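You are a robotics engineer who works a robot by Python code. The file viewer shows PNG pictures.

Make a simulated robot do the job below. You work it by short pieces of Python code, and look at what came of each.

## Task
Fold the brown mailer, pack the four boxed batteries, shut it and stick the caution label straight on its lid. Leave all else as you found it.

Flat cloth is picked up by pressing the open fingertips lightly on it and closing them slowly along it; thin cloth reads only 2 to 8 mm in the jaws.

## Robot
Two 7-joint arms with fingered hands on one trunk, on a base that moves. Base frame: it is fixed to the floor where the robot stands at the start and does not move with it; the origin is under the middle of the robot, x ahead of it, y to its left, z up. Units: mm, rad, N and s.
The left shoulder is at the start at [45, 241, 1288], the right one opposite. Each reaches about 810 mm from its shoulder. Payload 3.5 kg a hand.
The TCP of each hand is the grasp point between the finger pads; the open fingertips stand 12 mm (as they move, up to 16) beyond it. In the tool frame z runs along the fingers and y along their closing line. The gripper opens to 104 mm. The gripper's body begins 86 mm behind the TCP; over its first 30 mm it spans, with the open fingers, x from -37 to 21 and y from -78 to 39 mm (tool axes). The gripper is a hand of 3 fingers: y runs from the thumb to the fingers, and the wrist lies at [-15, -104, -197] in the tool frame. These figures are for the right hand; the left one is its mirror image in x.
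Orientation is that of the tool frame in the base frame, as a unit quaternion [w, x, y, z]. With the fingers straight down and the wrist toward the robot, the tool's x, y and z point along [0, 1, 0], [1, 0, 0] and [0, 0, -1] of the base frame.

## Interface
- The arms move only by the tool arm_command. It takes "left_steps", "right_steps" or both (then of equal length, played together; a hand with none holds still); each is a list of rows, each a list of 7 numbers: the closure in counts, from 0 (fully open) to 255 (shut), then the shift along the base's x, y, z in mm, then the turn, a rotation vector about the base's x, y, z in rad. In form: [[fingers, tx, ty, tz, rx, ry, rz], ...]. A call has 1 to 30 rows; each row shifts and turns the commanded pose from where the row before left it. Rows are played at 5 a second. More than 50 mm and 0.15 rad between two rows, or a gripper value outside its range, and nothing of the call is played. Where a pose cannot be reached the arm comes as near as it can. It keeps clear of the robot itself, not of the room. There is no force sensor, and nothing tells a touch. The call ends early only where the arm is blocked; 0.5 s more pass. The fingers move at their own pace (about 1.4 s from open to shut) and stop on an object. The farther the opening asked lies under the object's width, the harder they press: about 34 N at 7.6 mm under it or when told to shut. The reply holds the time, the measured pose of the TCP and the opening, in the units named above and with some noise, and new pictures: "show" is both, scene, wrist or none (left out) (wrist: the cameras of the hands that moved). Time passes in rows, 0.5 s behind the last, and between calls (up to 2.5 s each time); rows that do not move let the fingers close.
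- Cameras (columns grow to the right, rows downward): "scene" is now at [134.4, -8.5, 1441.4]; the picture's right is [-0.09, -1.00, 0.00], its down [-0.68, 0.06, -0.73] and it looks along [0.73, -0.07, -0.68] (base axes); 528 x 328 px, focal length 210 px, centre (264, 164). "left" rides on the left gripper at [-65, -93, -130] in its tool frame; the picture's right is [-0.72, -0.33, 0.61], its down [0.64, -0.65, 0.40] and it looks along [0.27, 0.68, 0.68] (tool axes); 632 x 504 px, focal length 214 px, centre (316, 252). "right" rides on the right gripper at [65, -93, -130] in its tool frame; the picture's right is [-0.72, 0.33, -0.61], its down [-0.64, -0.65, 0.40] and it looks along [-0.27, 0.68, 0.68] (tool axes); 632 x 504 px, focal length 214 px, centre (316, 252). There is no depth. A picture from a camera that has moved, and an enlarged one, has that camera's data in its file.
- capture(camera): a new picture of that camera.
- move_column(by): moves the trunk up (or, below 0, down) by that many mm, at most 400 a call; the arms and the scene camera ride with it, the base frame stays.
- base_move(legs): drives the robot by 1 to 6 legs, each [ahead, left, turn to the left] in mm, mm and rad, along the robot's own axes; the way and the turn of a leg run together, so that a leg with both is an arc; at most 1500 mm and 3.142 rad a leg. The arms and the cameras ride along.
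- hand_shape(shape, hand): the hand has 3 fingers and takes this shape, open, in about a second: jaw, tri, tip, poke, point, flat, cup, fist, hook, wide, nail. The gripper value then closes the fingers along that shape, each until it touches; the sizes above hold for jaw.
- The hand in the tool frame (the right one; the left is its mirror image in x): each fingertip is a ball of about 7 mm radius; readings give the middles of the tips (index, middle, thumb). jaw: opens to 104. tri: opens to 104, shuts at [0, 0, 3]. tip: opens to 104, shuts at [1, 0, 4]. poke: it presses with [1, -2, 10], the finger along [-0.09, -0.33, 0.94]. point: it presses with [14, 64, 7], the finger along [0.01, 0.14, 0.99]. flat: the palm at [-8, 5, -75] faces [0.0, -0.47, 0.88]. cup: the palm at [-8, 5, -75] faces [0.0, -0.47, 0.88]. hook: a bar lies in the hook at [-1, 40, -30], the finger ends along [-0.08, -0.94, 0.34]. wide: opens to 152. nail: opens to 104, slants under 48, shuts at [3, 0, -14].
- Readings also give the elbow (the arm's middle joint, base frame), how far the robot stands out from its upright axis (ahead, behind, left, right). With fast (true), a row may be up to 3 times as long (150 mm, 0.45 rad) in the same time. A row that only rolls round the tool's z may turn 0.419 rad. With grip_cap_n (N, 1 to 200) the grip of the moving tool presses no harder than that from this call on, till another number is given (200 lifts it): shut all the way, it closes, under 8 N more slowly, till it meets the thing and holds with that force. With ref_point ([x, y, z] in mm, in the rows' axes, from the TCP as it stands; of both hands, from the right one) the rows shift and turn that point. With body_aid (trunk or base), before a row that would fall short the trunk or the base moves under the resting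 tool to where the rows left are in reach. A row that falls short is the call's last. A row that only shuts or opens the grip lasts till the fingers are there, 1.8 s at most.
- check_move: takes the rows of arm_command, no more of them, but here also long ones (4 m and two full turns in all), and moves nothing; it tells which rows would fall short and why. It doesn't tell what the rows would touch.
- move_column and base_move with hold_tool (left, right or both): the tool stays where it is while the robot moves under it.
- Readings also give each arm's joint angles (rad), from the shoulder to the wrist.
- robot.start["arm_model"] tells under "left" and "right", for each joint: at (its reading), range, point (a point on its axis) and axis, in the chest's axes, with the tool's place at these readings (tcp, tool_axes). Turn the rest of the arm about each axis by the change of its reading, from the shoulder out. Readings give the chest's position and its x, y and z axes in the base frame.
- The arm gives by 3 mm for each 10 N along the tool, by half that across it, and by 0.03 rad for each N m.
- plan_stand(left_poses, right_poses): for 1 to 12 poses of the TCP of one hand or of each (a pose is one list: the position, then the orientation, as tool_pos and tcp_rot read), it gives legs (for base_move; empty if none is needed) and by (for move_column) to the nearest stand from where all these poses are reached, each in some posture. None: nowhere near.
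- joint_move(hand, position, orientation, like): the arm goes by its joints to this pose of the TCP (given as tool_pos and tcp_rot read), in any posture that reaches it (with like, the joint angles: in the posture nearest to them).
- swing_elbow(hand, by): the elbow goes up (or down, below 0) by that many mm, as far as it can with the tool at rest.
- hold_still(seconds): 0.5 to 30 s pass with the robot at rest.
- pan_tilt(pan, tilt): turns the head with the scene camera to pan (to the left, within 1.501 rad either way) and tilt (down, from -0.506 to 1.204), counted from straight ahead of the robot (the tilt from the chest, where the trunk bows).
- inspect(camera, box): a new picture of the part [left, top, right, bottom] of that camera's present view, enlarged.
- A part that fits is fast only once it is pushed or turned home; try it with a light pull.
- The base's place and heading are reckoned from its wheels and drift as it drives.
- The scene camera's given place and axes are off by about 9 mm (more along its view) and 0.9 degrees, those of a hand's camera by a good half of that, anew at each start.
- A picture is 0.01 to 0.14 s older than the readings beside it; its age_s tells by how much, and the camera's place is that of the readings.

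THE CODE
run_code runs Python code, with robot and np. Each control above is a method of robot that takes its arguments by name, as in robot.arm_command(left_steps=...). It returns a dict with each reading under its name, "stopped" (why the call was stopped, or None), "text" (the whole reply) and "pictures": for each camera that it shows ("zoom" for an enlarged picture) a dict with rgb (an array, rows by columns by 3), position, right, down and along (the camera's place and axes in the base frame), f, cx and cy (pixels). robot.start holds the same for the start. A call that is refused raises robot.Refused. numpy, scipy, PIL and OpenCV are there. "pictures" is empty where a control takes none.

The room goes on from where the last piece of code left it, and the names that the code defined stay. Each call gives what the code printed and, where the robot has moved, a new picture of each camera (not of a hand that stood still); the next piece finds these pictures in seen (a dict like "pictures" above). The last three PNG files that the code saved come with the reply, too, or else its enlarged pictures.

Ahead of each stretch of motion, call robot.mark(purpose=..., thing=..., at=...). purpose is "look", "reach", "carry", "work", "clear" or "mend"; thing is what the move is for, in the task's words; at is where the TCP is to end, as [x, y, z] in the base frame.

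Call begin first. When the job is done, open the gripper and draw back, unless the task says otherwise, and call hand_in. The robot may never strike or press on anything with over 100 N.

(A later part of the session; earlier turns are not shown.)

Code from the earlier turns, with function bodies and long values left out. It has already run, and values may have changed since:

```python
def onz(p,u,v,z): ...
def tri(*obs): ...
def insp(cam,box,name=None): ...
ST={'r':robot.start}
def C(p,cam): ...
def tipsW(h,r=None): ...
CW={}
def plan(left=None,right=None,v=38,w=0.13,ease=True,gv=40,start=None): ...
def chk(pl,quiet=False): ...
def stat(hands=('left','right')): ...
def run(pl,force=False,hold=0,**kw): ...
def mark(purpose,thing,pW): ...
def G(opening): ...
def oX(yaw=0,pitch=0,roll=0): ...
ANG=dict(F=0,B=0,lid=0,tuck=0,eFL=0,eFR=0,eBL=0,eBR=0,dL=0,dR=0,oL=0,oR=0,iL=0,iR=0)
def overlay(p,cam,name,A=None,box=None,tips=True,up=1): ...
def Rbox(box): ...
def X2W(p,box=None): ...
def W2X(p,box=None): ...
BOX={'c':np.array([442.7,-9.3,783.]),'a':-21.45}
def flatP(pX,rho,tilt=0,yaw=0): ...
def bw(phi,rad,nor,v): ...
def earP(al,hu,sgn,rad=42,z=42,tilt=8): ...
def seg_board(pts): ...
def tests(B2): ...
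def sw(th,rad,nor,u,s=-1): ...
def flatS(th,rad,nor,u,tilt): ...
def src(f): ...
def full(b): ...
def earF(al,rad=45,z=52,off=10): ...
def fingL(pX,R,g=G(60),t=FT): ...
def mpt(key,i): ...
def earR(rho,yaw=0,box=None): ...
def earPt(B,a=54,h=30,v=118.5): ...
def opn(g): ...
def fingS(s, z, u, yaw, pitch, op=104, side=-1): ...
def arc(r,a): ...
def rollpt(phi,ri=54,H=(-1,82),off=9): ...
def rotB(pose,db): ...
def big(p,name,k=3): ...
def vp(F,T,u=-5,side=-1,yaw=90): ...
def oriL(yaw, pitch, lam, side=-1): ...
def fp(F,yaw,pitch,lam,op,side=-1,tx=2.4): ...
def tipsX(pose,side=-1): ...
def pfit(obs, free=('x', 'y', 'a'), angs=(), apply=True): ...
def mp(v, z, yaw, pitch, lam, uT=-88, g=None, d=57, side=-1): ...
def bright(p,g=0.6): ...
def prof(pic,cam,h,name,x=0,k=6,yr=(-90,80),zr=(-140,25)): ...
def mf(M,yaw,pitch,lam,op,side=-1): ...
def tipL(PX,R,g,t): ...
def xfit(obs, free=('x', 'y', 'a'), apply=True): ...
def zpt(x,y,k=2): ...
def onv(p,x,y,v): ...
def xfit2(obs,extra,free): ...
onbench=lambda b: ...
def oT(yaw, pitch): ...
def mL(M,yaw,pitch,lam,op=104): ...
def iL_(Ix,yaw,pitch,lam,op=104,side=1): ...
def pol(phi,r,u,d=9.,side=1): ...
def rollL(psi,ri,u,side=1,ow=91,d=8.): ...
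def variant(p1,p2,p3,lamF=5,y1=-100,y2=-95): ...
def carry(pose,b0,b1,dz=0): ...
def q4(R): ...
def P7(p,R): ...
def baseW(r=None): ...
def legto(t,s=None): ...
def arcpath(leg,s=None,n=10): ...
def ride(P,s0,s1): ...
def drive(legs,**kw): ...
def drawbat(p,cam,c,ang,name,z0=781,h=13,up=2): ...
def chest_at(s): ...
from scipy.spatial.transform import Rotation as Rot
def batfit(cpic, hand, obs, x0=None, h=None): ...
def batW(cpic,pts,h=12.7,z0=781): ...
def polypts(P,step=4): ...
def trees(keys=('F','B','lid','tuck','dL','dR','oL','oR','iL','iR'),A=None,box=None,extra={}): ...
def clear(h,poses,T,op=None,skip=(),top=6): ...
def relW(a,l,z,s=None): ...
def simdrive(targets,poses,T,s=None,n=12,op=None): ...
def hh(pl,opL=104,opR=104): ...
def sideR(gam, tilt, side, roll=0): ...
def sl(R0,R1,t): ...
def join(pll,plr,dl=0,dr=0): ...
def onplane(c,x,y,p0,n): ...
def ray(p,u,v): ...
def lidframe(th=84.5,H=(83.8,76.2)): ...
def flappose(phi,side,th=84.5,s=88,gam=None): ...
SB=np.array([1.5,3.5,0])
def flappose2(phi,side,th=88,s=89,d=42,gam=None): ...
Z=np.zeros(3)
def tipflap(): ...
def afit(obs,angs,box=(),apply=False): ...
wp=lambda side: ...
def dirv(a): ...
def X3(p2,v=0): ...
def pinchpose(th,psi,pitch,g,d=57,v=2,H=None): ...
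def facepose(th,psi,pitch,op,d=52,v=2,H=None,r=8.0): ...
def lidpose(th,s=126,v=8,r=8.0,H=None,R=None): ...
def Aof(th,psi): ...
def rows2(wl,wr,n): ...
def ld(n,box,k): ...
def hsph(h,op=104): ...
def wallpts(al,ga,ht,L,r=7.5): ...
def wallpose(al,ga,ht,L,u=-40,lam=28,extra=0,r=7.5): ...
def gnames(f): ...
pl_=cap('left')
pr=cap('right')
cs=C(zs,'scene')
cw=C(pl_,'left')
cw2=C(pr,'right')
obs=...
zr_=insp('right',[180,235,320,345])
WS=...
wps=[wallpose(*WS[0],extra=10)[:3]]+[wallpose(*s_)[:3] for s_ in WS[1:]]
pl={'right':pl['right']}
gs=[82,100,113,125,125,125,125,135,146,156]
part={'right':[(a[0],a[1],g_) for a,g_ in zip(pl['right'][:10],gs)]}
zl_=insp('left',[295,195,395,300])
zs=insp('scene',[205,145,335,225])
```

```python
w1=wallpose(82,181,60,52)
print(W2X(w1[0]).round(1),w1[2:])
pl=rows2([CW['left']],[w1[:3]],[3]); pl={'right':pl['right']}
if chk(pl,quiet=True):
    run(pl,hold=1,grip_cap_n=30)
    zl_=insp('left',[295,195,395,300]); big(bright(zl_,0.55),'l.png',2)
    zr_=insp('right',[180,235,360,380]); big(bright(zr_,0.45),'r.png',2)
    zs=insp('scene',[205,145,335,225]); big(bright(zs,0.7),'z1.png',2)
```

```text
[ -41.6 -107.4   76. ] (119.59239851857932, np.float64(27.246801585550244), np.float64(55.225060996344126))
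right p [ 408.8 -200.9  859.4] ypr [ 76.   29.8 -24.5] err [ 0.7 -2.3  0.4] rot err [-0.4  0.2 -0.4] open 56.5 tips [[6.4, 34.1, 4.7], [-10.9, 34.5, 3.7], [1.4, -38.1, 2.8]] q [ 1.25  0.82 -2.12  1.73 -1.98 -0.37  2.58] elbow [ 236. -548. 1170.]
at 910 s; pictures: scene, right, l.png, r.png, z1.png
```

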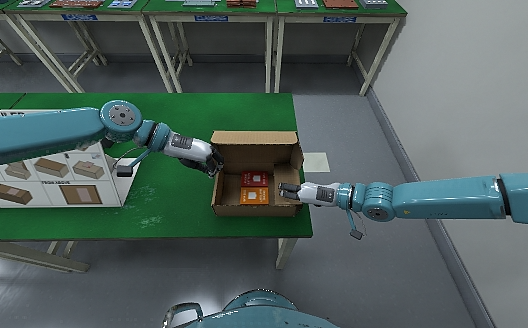

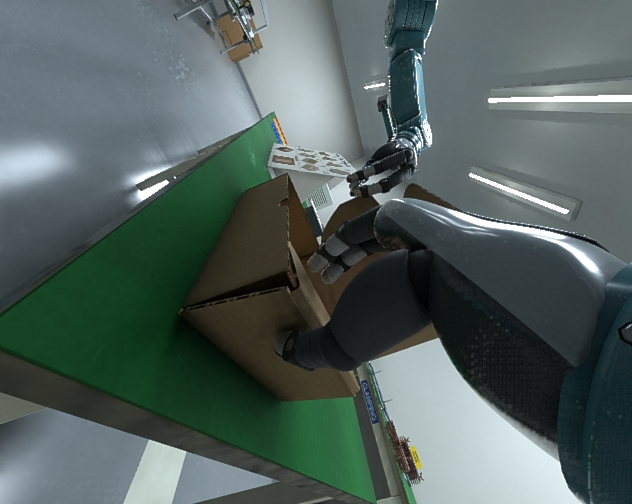

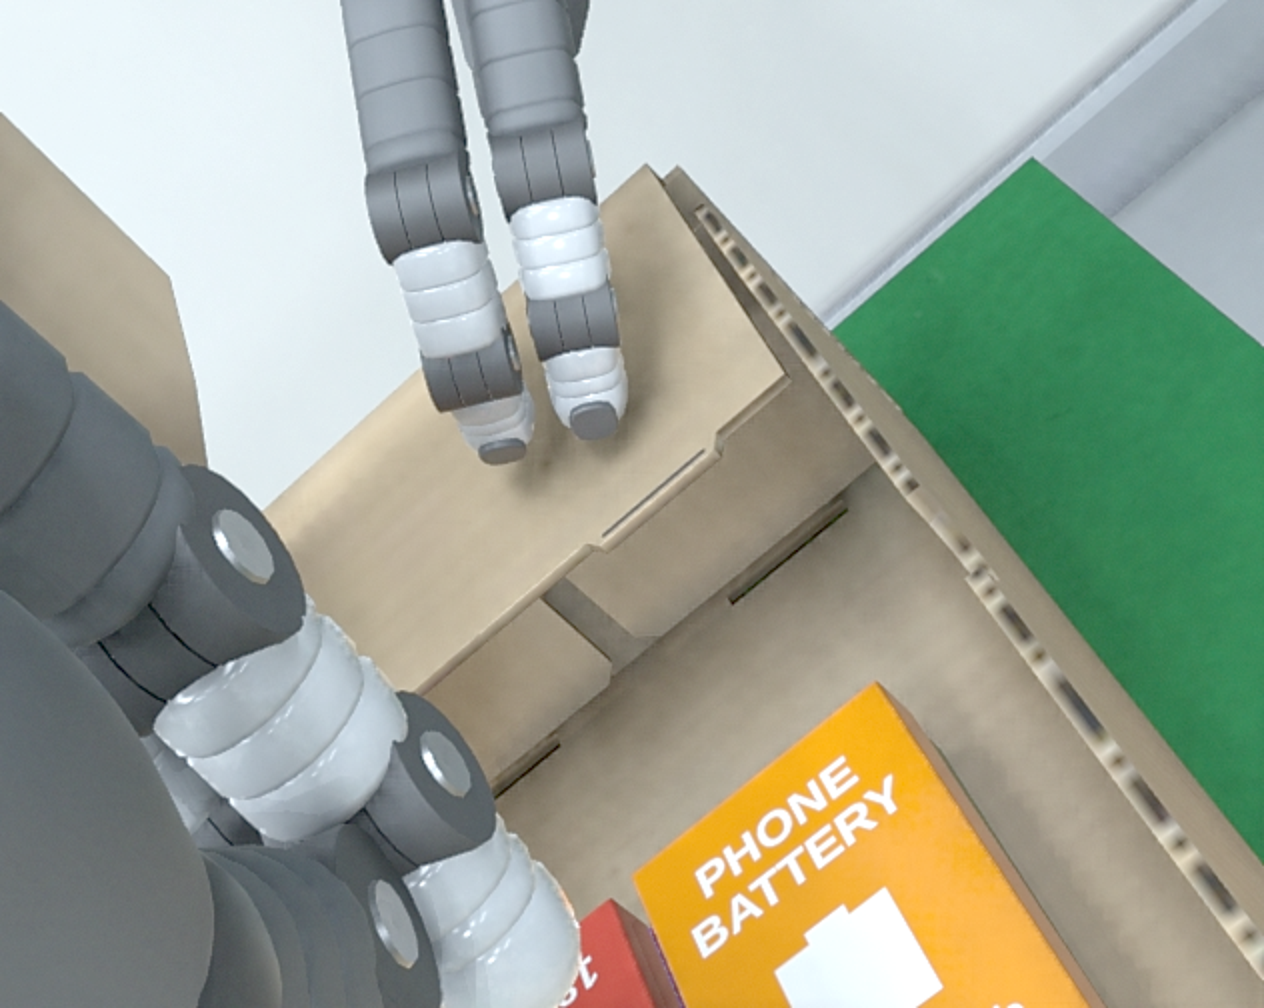

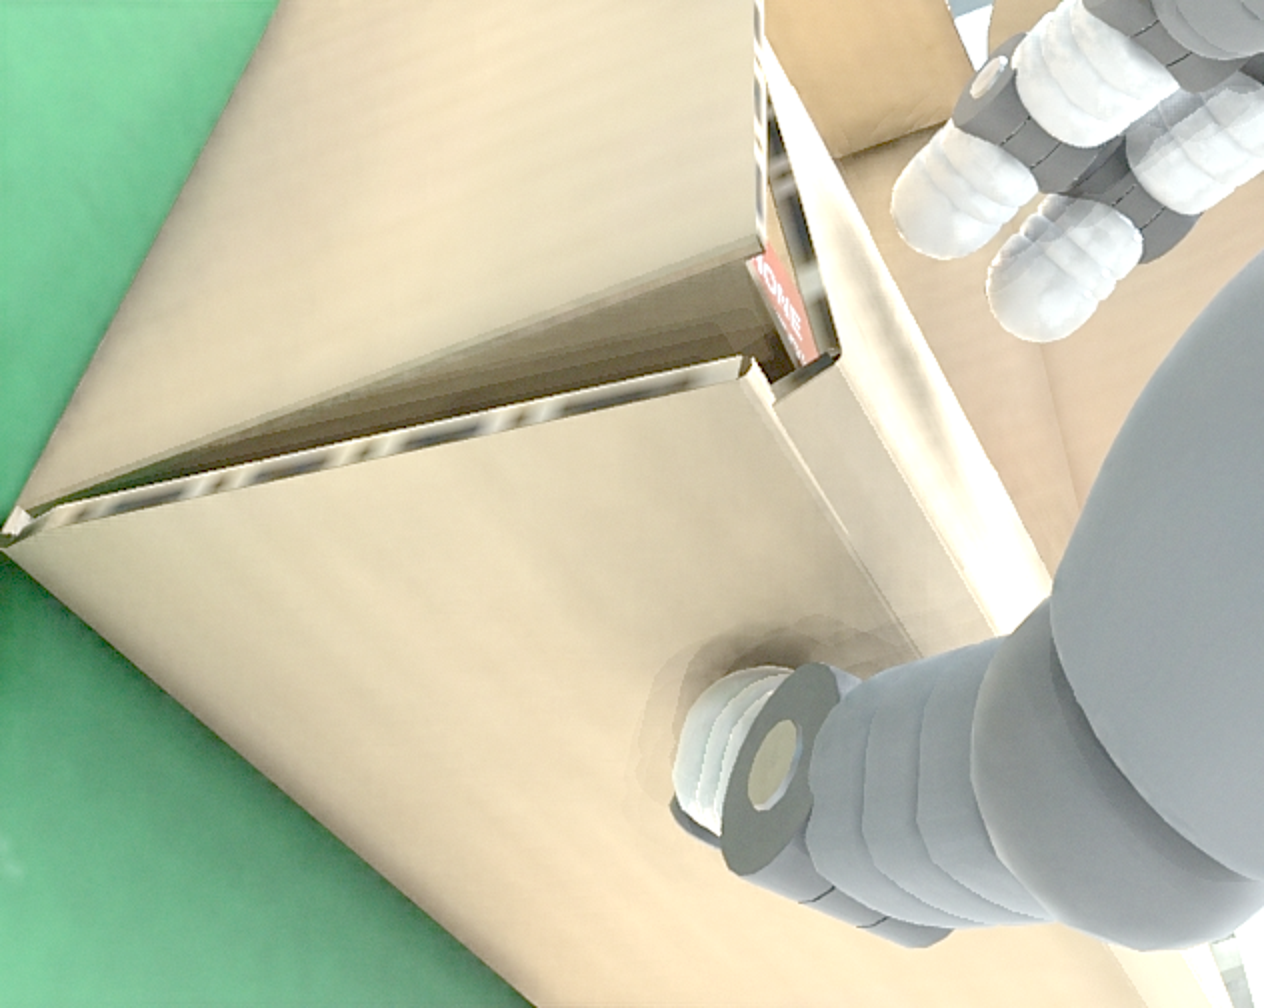

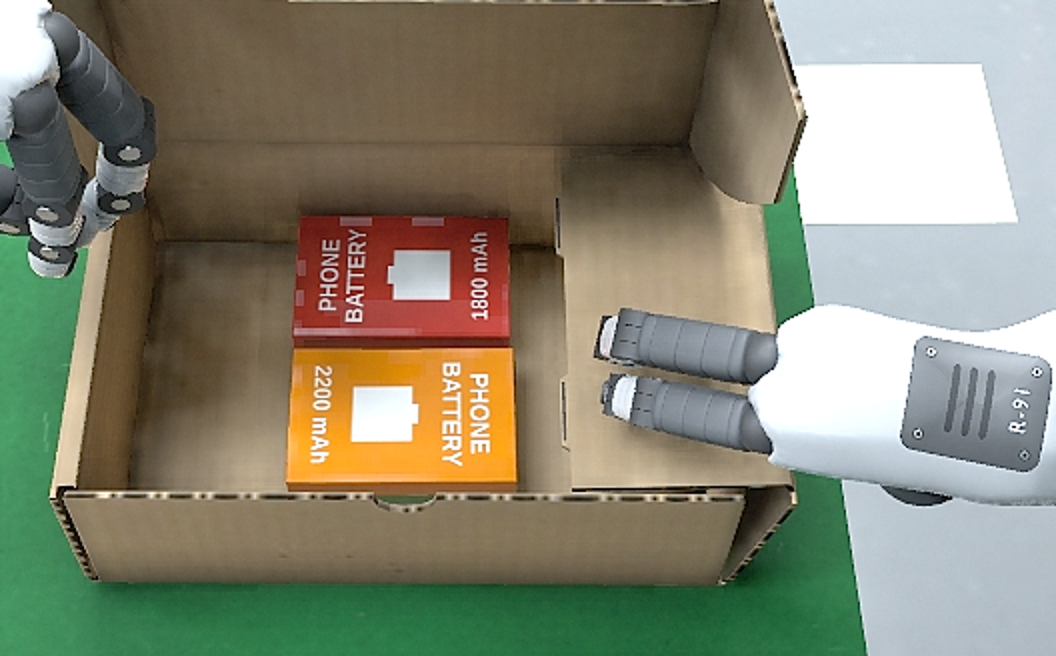

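```python
cs=C(zs,'scene'); cl_=C(zl_,'left'); crr=C(zr_,'right')
ANG.update(oR=78,iR=112,F=92,B=91)
obs=[(cs,SB,(805,120),'dR',5),(cs,SB,(783,203),'dR',4),(cs,SB,(62,494),'F',7),(cs,SB,(745,497),'F',1),(cs,SB,(92,580),None,[-78.5,121,-2]),(cs,SB,(728,584),None,[-78.5,-121,-2]),(cs,SB,(158,240),None,[77.5,113,0]),(cs,SB,(795,503),'oR',1),(cs,SB,(572,488),'iR',1),(cs,SB,(559,158),'iR',10),(cs,SB,(690,145),'lid',0),
(crr,Z,(745,368),'oR',1),(crr,Z,(760,245),'F',1),(crr,Z,(3,545),None,[-78.5,-121,-2]),(cl_,Z,(678,170),'oR',1),(cl_,Z,(788,380),'iR',1),(cl_,Z,(700,208),'F',1),(cl_,Z,(846,510),'sRF',1),(cl_,Z,(731,603),'sRF',0)]
A_,B_=afit(obs,['dR','lid','B','F','oR','iR'],['u','v','a'],apply=True)
print([W2X(t).round(1) for t in tipsW('right')])
for n,(c1,a),(c2,b) in [('ridge outer front',(cs,(793,497)),(crr,(778,400))),('ridge inner front',(cs,(790,487)),(crr,(838,355))),('outer wall top front',(cs,(795,505)),(crr,(745,368)))]:
    print(n,W2X(tri((c1,*zpt(*a)),(c2,*zpt(*b)))[0] if isinstance(tri((c1,*zpt(*a)),(c2,*zpt(*b))),tuple) else tri((c1,*zpt(*a)),(c2,*zpt(*b)))).round(1))
```

```text
{'dR': 71.3, 'lid': 1.6, 'B': 92.1, 'F': 89.5, 'oR': 77.8, 'iR': 107.1, 'u': 450.4, 'v': -90.2, 'a': -0.4} res [ 0.9 -0.1 -0.9  0.2  0.5  0.  -0.9  0.2  0.8  0.3 -2.6 -0.1  0.  -1.8 -0.4 -0.9 -1.1 -1.3 -0.3 -1.9 -1.2  0.1 -0.8  3.9 -2.3  3.8 -4.4  2.9  2.  -0.6  2.6  0.3  2.4  0.3  2.3  1.   2.3  1.2]
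[array([-44.2, -77.3,  85.4]), array([-29.4, -81.1,  93.6]), array([ -41. , -143.6,   56.4])]
ridge outer front [ -76.1 -132.5   78.5]
ridge inner front [ -75.6 -130.2   84.3]
outer wall top front [ -79.5 -132.5   77.8]
at 910 s; pictures: none, as the robot has not moved
```

```python
def tfpose(T,F,u=-40,lam=28):
    T=np.array(T,float); F=np.array(F,float); d=F-T; span=np.linalg.norm(d)
    y=np.array([0,-d[0],d[1]])/span; z0=np.array([0,y[2],-y[1]]); l=np.radians(lam)
    z=z0*np.cos(l)+np.array([1,0,0])*np.sin(l); x=np.cross(y,z)
    RX=Rot.from_matrix(np.array([x,y,z]).T); M=(T+F)/2
    return X2W(np.array([u,-M[0],M[1]])-RX.apply([0,0,3.5])),Rbox(BOX)*RX,G(span-14)
tl=np.array(ST['r']['left_fingertips']); print(tl)
RwL=oX(-90,12,0)
def ltip(PX,R,idx=1): return X2W(PX)-R.apply(np.array(ST['r']['left_fingertips'][idx]))
la=[(ltip([-20,118.5,100],RwL),RwL,255),(ltip([-20,118,86],RwL),RwL,255),(ltip([-20,118,79],RwL),RwL,255)]
pl=plan(left=la,v=22); print(len(pl['left']),clear('left',pl['left'],trees(),op=0,skip=('tipM',),top=4))
if chk(pl,quiet=True):
    mark('mend','left wall top, to hold the mailer',la[-1][0])
    run(pl,grip_cap_n=200)
    print([W2X(t).round(1) for t in tipsW('left')])
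    zl_=insp('left',[280,240,400,340]); big(bright(zl_,0.6),'l.png',2)
```

```text
[[-4.6 -2.8  2.1]
 [10.7  6.9  5.7]
 [ 4.1  3.9 -0.3]]
5 [(-4.4, 4, ('tipI', 'oL')), (-1.7, 4, ('tipI', 'iL')), (2.4, 3, ('palm', 'dL')), (5.7, 4, ('tipT', 'oL'))]
left p [420.9  35.8 872.4] ypr [-90.6  12.4   0.2] err [ 0.4 -0.1  6.3] rot err [-0.4 -0.2 -0.2] open 0.0 tips [[-5.0, -5.0, -0.2], [11.6, 8.1, 6.1], [4.2, 5.5, -0.6]] q [ 1.25  0.8  -1.74  1.5   2.31 -0.69 -1.48] elbow [ 244.  334. 1176.]
[array([-35.3, 130.7,  88.5]), array([-18.7, 116.5,  85.2]), array([-26.2, 120.5,  91.2])]
at 915 s; pictures: scene, left, l.png
```

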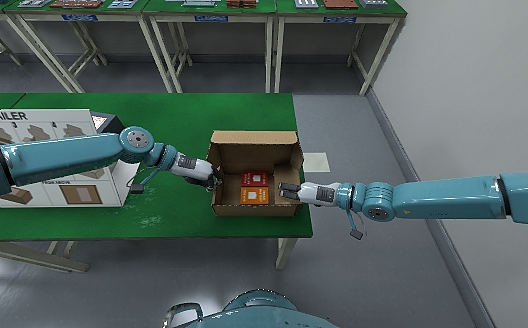

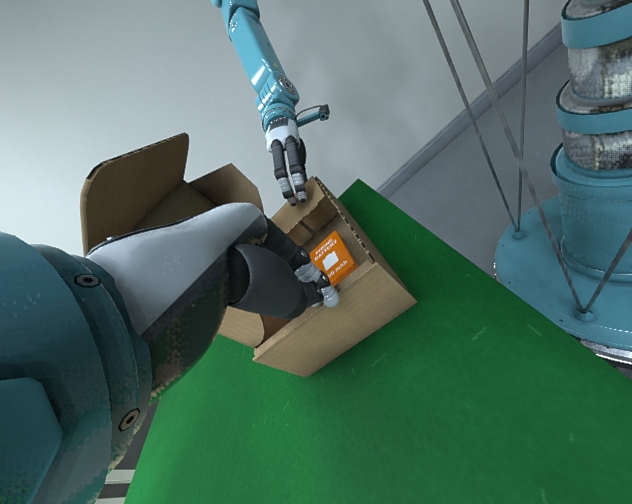

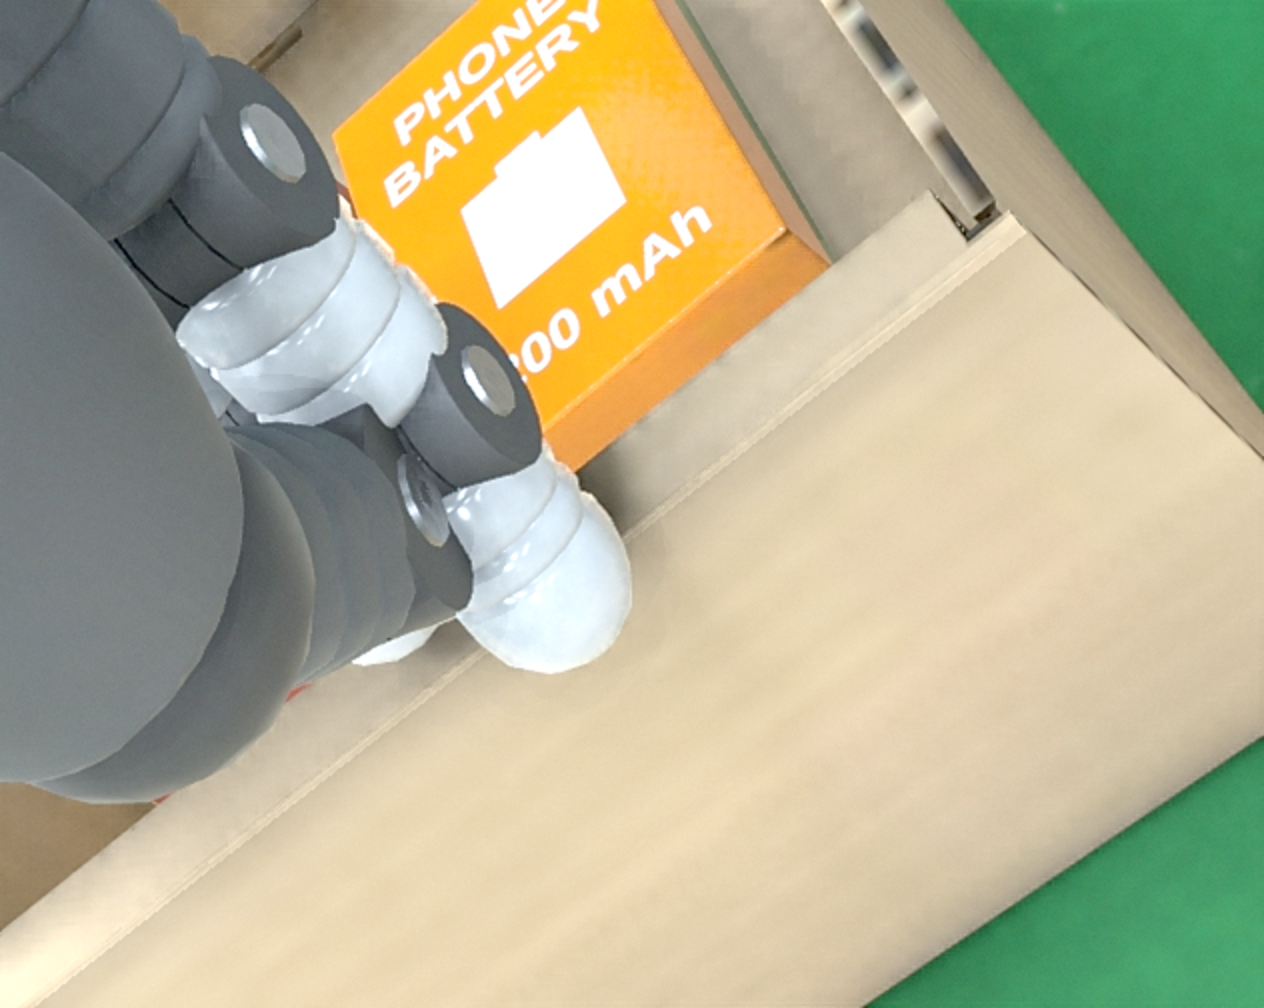

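```python
w2=tfpose((124,60),(63,83))
print(W2X(w2[0]).round(1),w2[2],CW['right'][2])
pl=rows2([CW['left']],[(w2[0],w2[1],CW['right'][2])],[3]); pl={'right':pl['right']}
def look():
    global zl_,zr_,zs
    zl_=insp('left',[260,165,360,260]); big(bright(zl_,0.55),'l.png',2)
    zr_=insp('right',[170,225,370,400]); big(bright(zr_,0.45),'r.png',2)
    zs=insp('scene',[225,145,335,225]); big(bright(zs,0.7),'z1.png',2)
    print([W2X(t).round(1) for t in tipsW('right')])
if chk(pl,quiet=True):
    mark('mend','right side wall of the mailer',w2[0])
    run(pl,hold=1,grip_cap_n=40); look()
```

```text
[-41.6 -94.6  74.4] 129.48109487243508 119.59239851857932
right p [ 408.1 -186.3  856.8] ypr [ 79.2  22.7 -26. ] err [-0.1 -1.8 -0.6] rot err [-0.3  0.2 -0. ] open 57.0 tips [[6.2, 34.6, 4.7], [-10.9, 34.5, 3.7], [-1.2, -37.7, 2.9]] q [ 0.99  0.85 -1.7   1.8  -1.8  -0.    2.23] elbow [ 204. -554. 1133.]
[array([-44.9, -61.5,  79.2]), array([-30.3, -64.7,  87.5]), array([ -39.3, -131. ,   58.8])]
at 917 s; pictures: scene, right, l.png, r.png, z1.png
```

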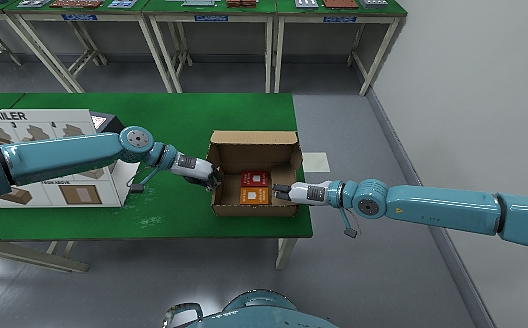

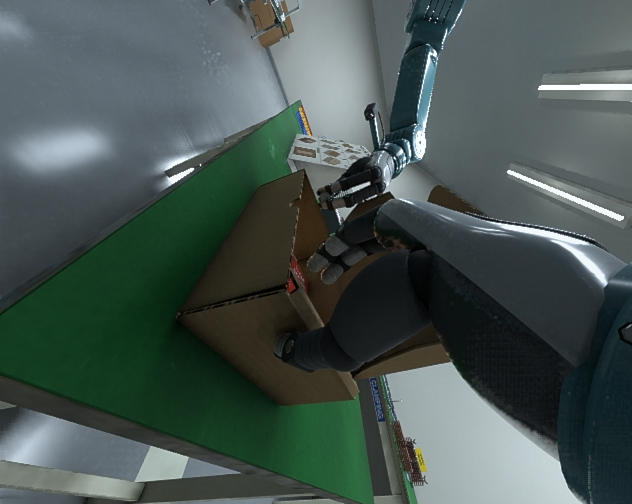

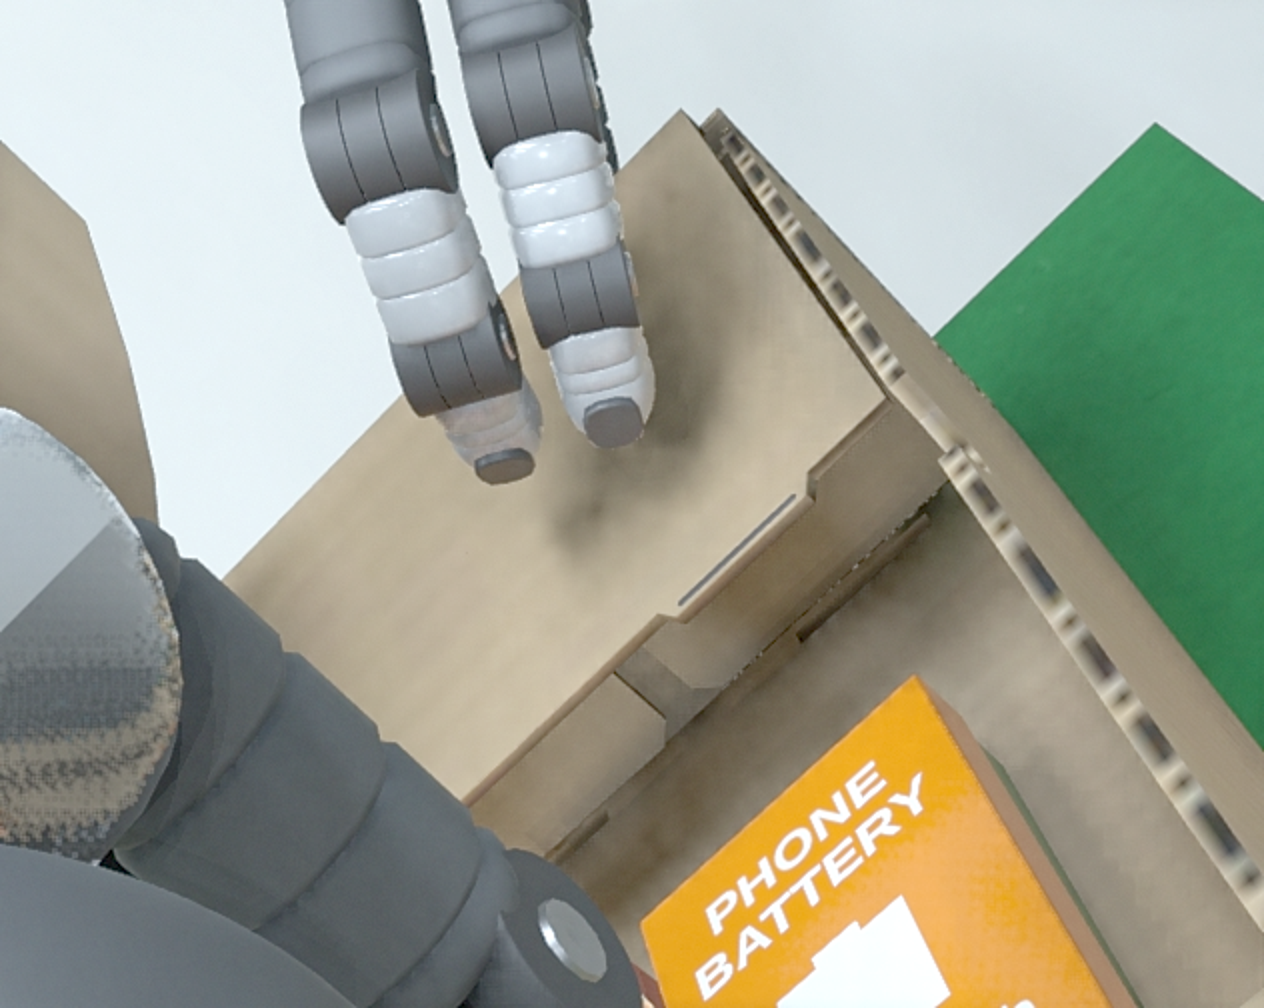

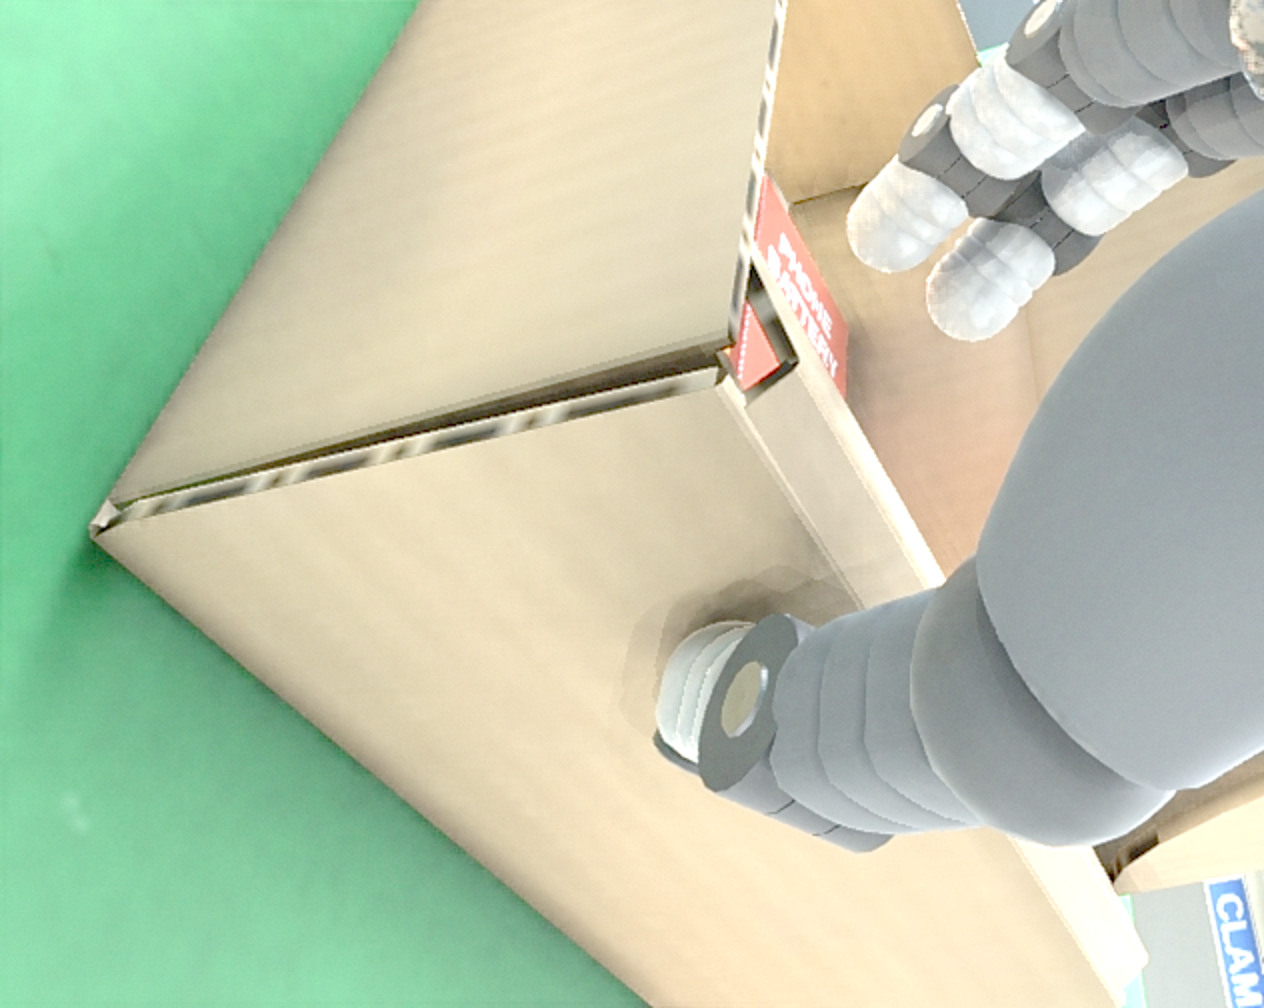

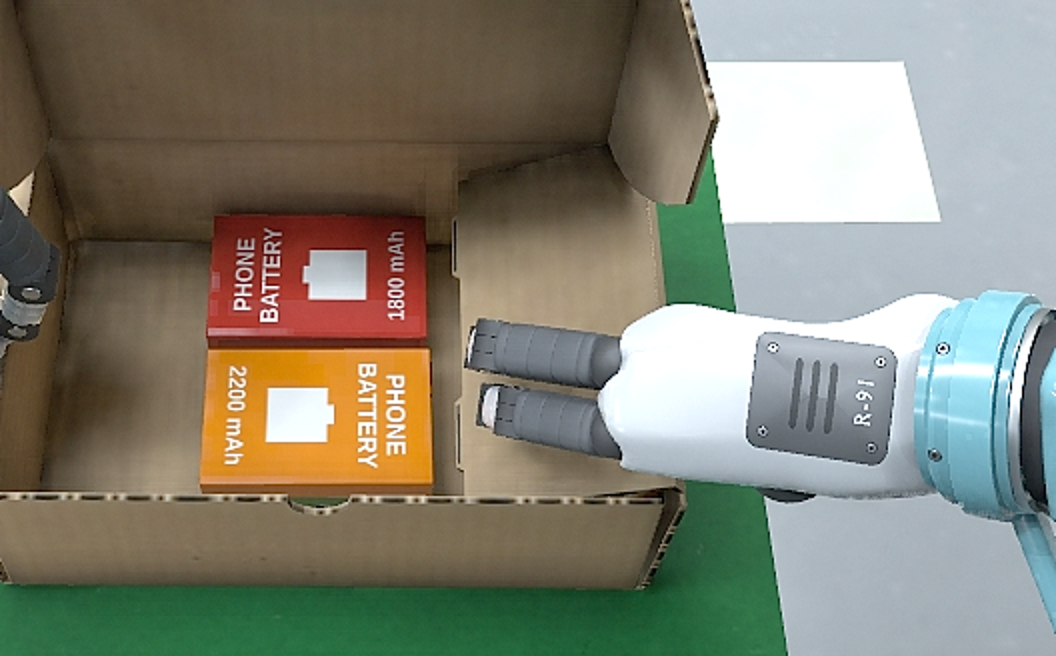

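```python
seq=[((121,59),np.array((66,76))),]+[((121,ht),wallpts(91,ga,ht,L)[1]+[0,3]) for ga,ht,L in [(212,56,50),(227,53,46),(242,49,42),(254,46,39)]]
wps=[tfpose(T,F) for T,F in seq]
for (T,F),w_ in zip(seq,wps): print(T,np.round(F,1),W2X(w_[0]).round(0),round(w_[2]))
pl=rows2([CW['left']]*5,wps,[1,2,2,2,1]); pl={'right':pl['right']}
print([round(a[2]) for a in pl['right']])
if chk(pl):
    run(pl,hold=1,grip_cap_n=25); look()
```

```text
(121, 59) [66 76] [-42. -94.  70.] 148
(121, 56) [67.1 64.2] [-42. -95.  63.] 156
(121, 53) [76.2 55. ] [-42. -99.  57.] 179
(121, 49) [86.5 49.1] [ -42. -104.   52.] 205
(121, 46) [94.7 46.5] [ -42. -108.   49.] 225
[148, 152, 156, 168, 179, 192, 205, 225]
check: every row is in reach
right fingertips at the last pose, as now bent (base frame): [[598.0, -640.0, 827.0], [612.0, -637.0, 835.0], [618.0, -709.0, 830.0]]
right p [ 408.  -196.7  839. ] ypr [ 88.8   1.2 -28.2] err [-0.1  1.1  6.7] rot err [ 0.  -0.2 -0.3] open 12.6 tips [[6.6, 8.3, 2.1], [-10.6, 9.5, 1.0], [-1.2, -11.0, 0.6]] q [ 0.66  0.74 -1.21  1.87 -2.38  0.62  2.49] elbow [ 173. -529. 1076.]
[array([-46.5, -98.4,  51.2]), array([-31.9, -97.4,  60.3]), array([ -40.5, -117.8,   55.8])]
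at 921 s; pictures: scene, right, l.png, r.png, z1.png
```

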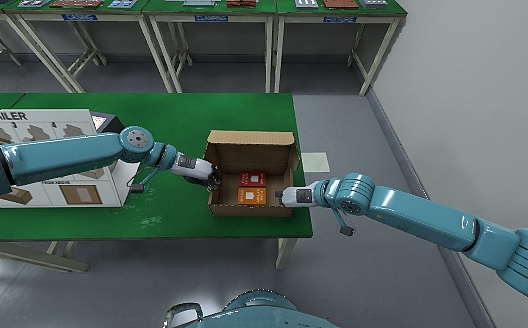

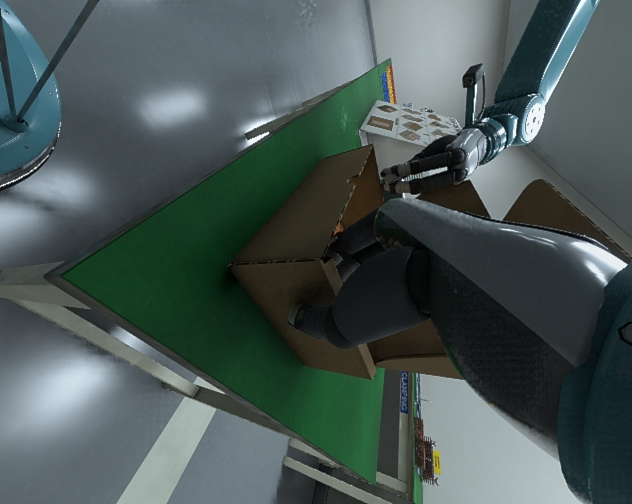

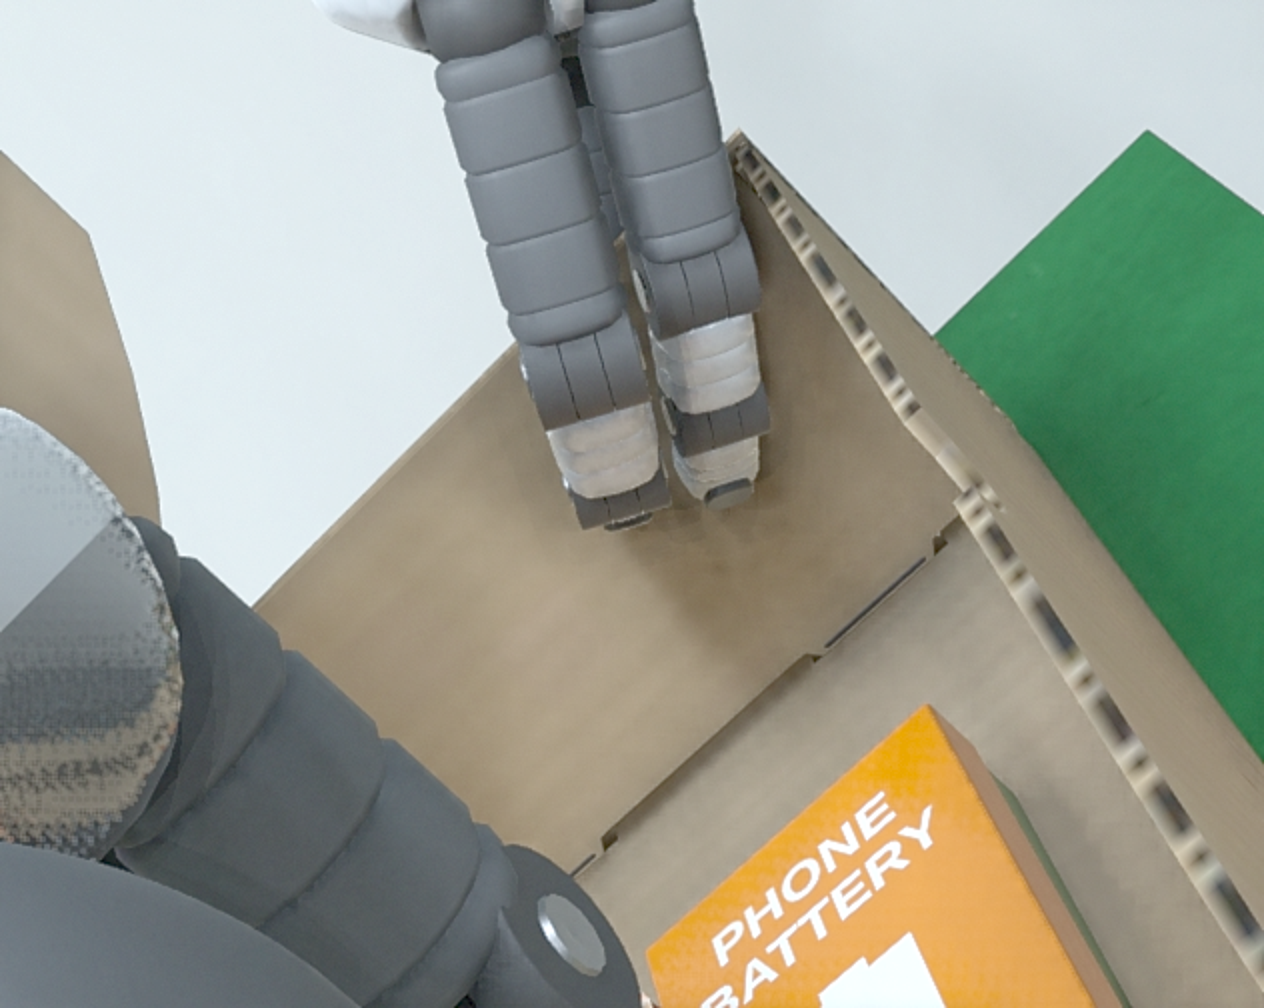

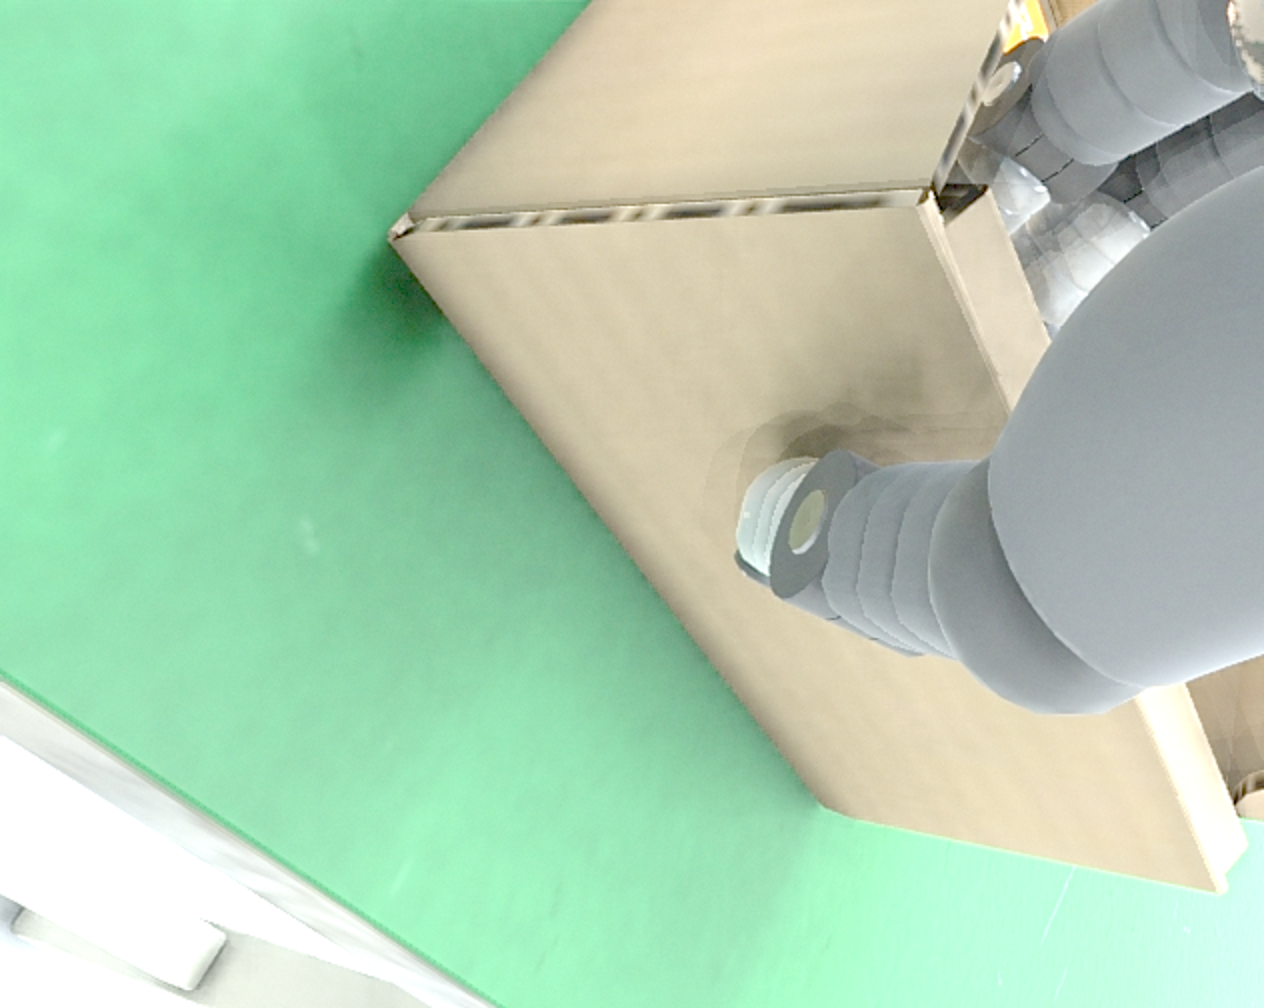

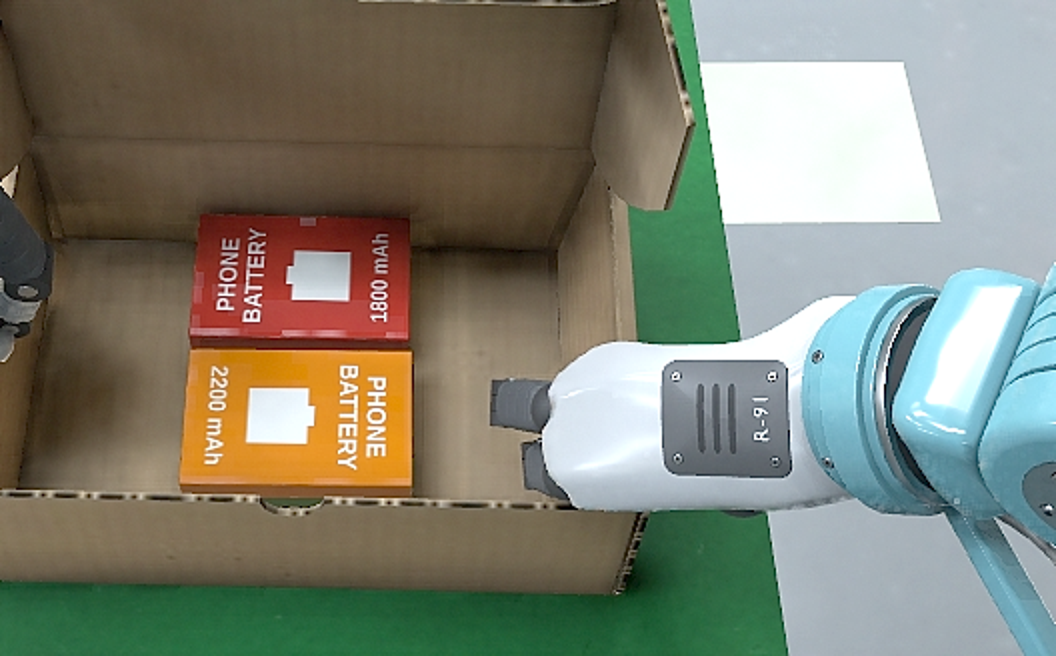

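```python
stat()
ANG.update(oR=90,iR=180)
zs2=insp('scene',[195,125,315,225]); cs2=C(zs2,'scene'); big(bright(zs2,0.7),'z2.png',2)
zg_=insp('left',[300,195,350,250]); big(bright(zg_,0.55),'z3.png',2)
```

```text
left p [421.7  36.  871.8] ypr [-90.2  12.2   0.2] err [1.2 0.1 5.7] rot err [-0.2 -0.2  0.1] open 0.0 tips [[-5.3, -6.9, -0.4], [13.2, 3.2, 3.4], [2.2, 8.3, -2.2]] q [ 1.25  0.8  -1.75  1.49  2.31 -0.69 -1.47] elbow [ 249.  331. 1175.]
right p [ 408.  -196.7  839. ] ypr [ 88.8   1.2 -28.2] err [-0.1  1.1  6.7] rot err [ 0.  -0.2 -0.3] open 12.6 tips [[6.6, 8.3, 2.1], [-10.6, 9.5, 1.0], [-1.2, -11.0, 0.6]] q [ 0.66  0.74 -1.21  1.87 -2.38  0.62  2.49] elbow [ 173. -529. 1076.]
at 921 s; pictures: z2.png, z3.png
```

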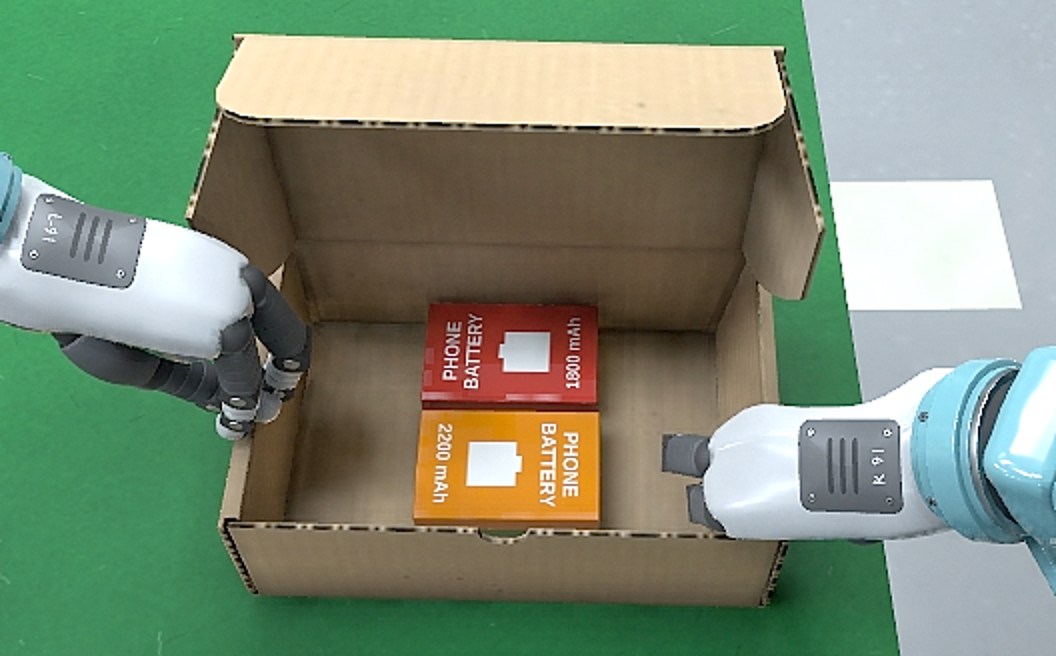

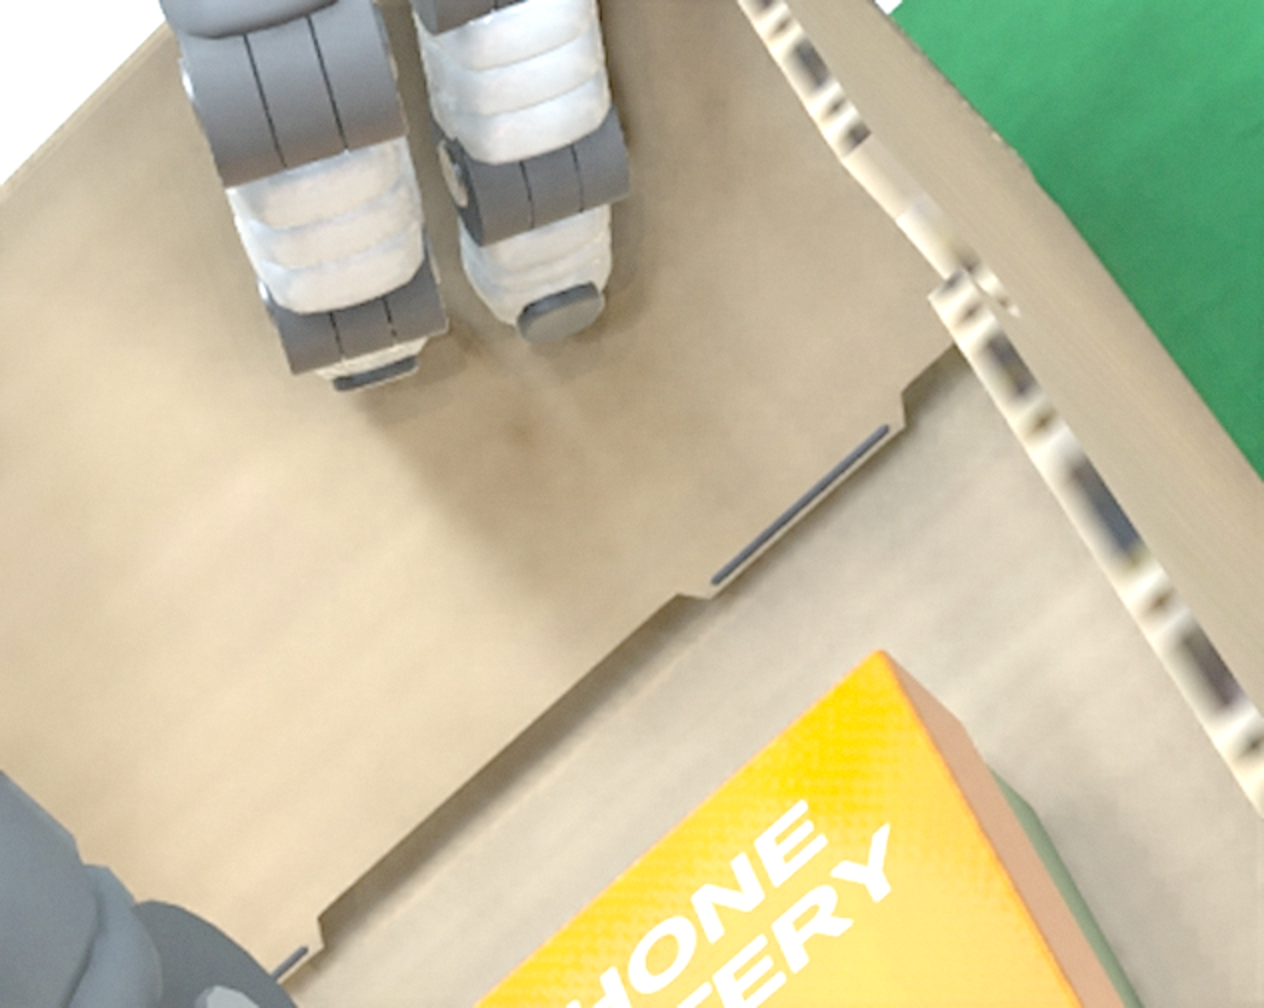

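```python
cg=C(zg_,'left'); crr=C(zr_,'right')
obs=[(cs2,SB,(233,35),'lid',2),(cs2,SB,(785,48),'lid',1),(cs2,SB,(189,220),'dL',5),(cs2,SB,(822,232),'dR',5),(cs2,SB,(803,298),'dR',4),(cs2,SB,(229,522),'F',7),(cs2,SB,(779,538),'F',1),(cs2,SB,(252,593),None,[-78.5,121,-2]),(cs2,SB,(766,606),None,[-78.5,-121,-2]),(cs2,SB,(312,322),None,[77.5,113,0]),(cs2,SB,(297,240),'lid',3),(cs2,SB,(745,252),'lid',0),(cs2,SB,(260,121),'tuck',4),(cs2,SB,(738,133),'tuck',3),
(crr,Z,(922,198),'oR',1),(crr,Z,(1218,885),'oR',2),(crr,Z,(392,237),None,[-78.5,-121,-2]),(crr,Z,(822,806),None,[78.5,-121,-2])]
A_,B_=afit(obs,['dL','dR','lid','tuck','B','F','oR'],['u','v','a'],apply=True)
for x,y in [(905,425),(710,597),(325,947),(903,392),(678,594)]: print(W2X(onz(cg,*zpt(x,y),783)).round(1))
print([W2X(t).round(1) for t in tipsW('right')],[W2X(t).round(1) for t in tipsW('left')])
```

```text
{'dL': 77.6, 'dR': 74.3, 'lid': 1.2, 'tuck': 64.5, 'B': 91.6, 'F': 90.5, 'oR': 92.2, 'u': 448.7, 'v': -80.8, 'a': -1.5} res [ 0.9  1.8 -2.6  1.7  0.3 -1.5  0.  -1.1 -0.2  0.3 -0.8  0.7 -1.5 -0.7  0.8  1.7 -2.5  1.1  0.9 -1.9 -0.1  0.4 -2.6 -0.5 -0.7  0.1 -2.5 -0.2  0.3 -0.3  1.4  0.3 -4.9  1.8 -1.7  4.8]
[ -49.3 -108.2    0. ]
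[ -22.8 -108.6    0. ]
[  33.  -107.7    0. ]
[ -50.9 -113.4    0. ]
[ -19.8 -113.4    0. ]
[array([ -42.7, -108.6,   51.2]), array([ -28.1, -107.4,   60.3]), array([ -36.2, -127.9,   55.8])] [array([-35.4, 122.8,  87.7]), array([-16.7, 112.5,  86.2]), array([-27.6, 108.5,  92.7])]
at 921 s; pictures: none, as the robot has not moved
```

```python
pc,Rc,gc=CW['right']
pl={'right':[(pc+[0,0,4],Rc,gc),(pc+[0,-1,8],Rc,255),(pc+[0,-1,8],Rc,255)]}
run(pl,hold=1,grip_cap_n=14)
zg_=insp('left',[300,195,350,250]); big(bright(zg_,0.55),'z3.png',2)
```

```text
right p [ 408.2 -199.7  839.5] ypr [ 88.9   1.  -27.9] err [ 0.2 -0.8 -0.8] rot err [-0.2  0.1 -0.3] open 8.0 tips [[5.8, 10.8, 3.7], [-11.0, 10.9, 3.1], [-0.1, -7.6, 2.4]] q [ 0.66  0.75 -1.21  1.88 -2.37  0.63  2.48] elbow [ 171. -529. 1078.]
at 924 s; pictures: scene, right, z3.png
```

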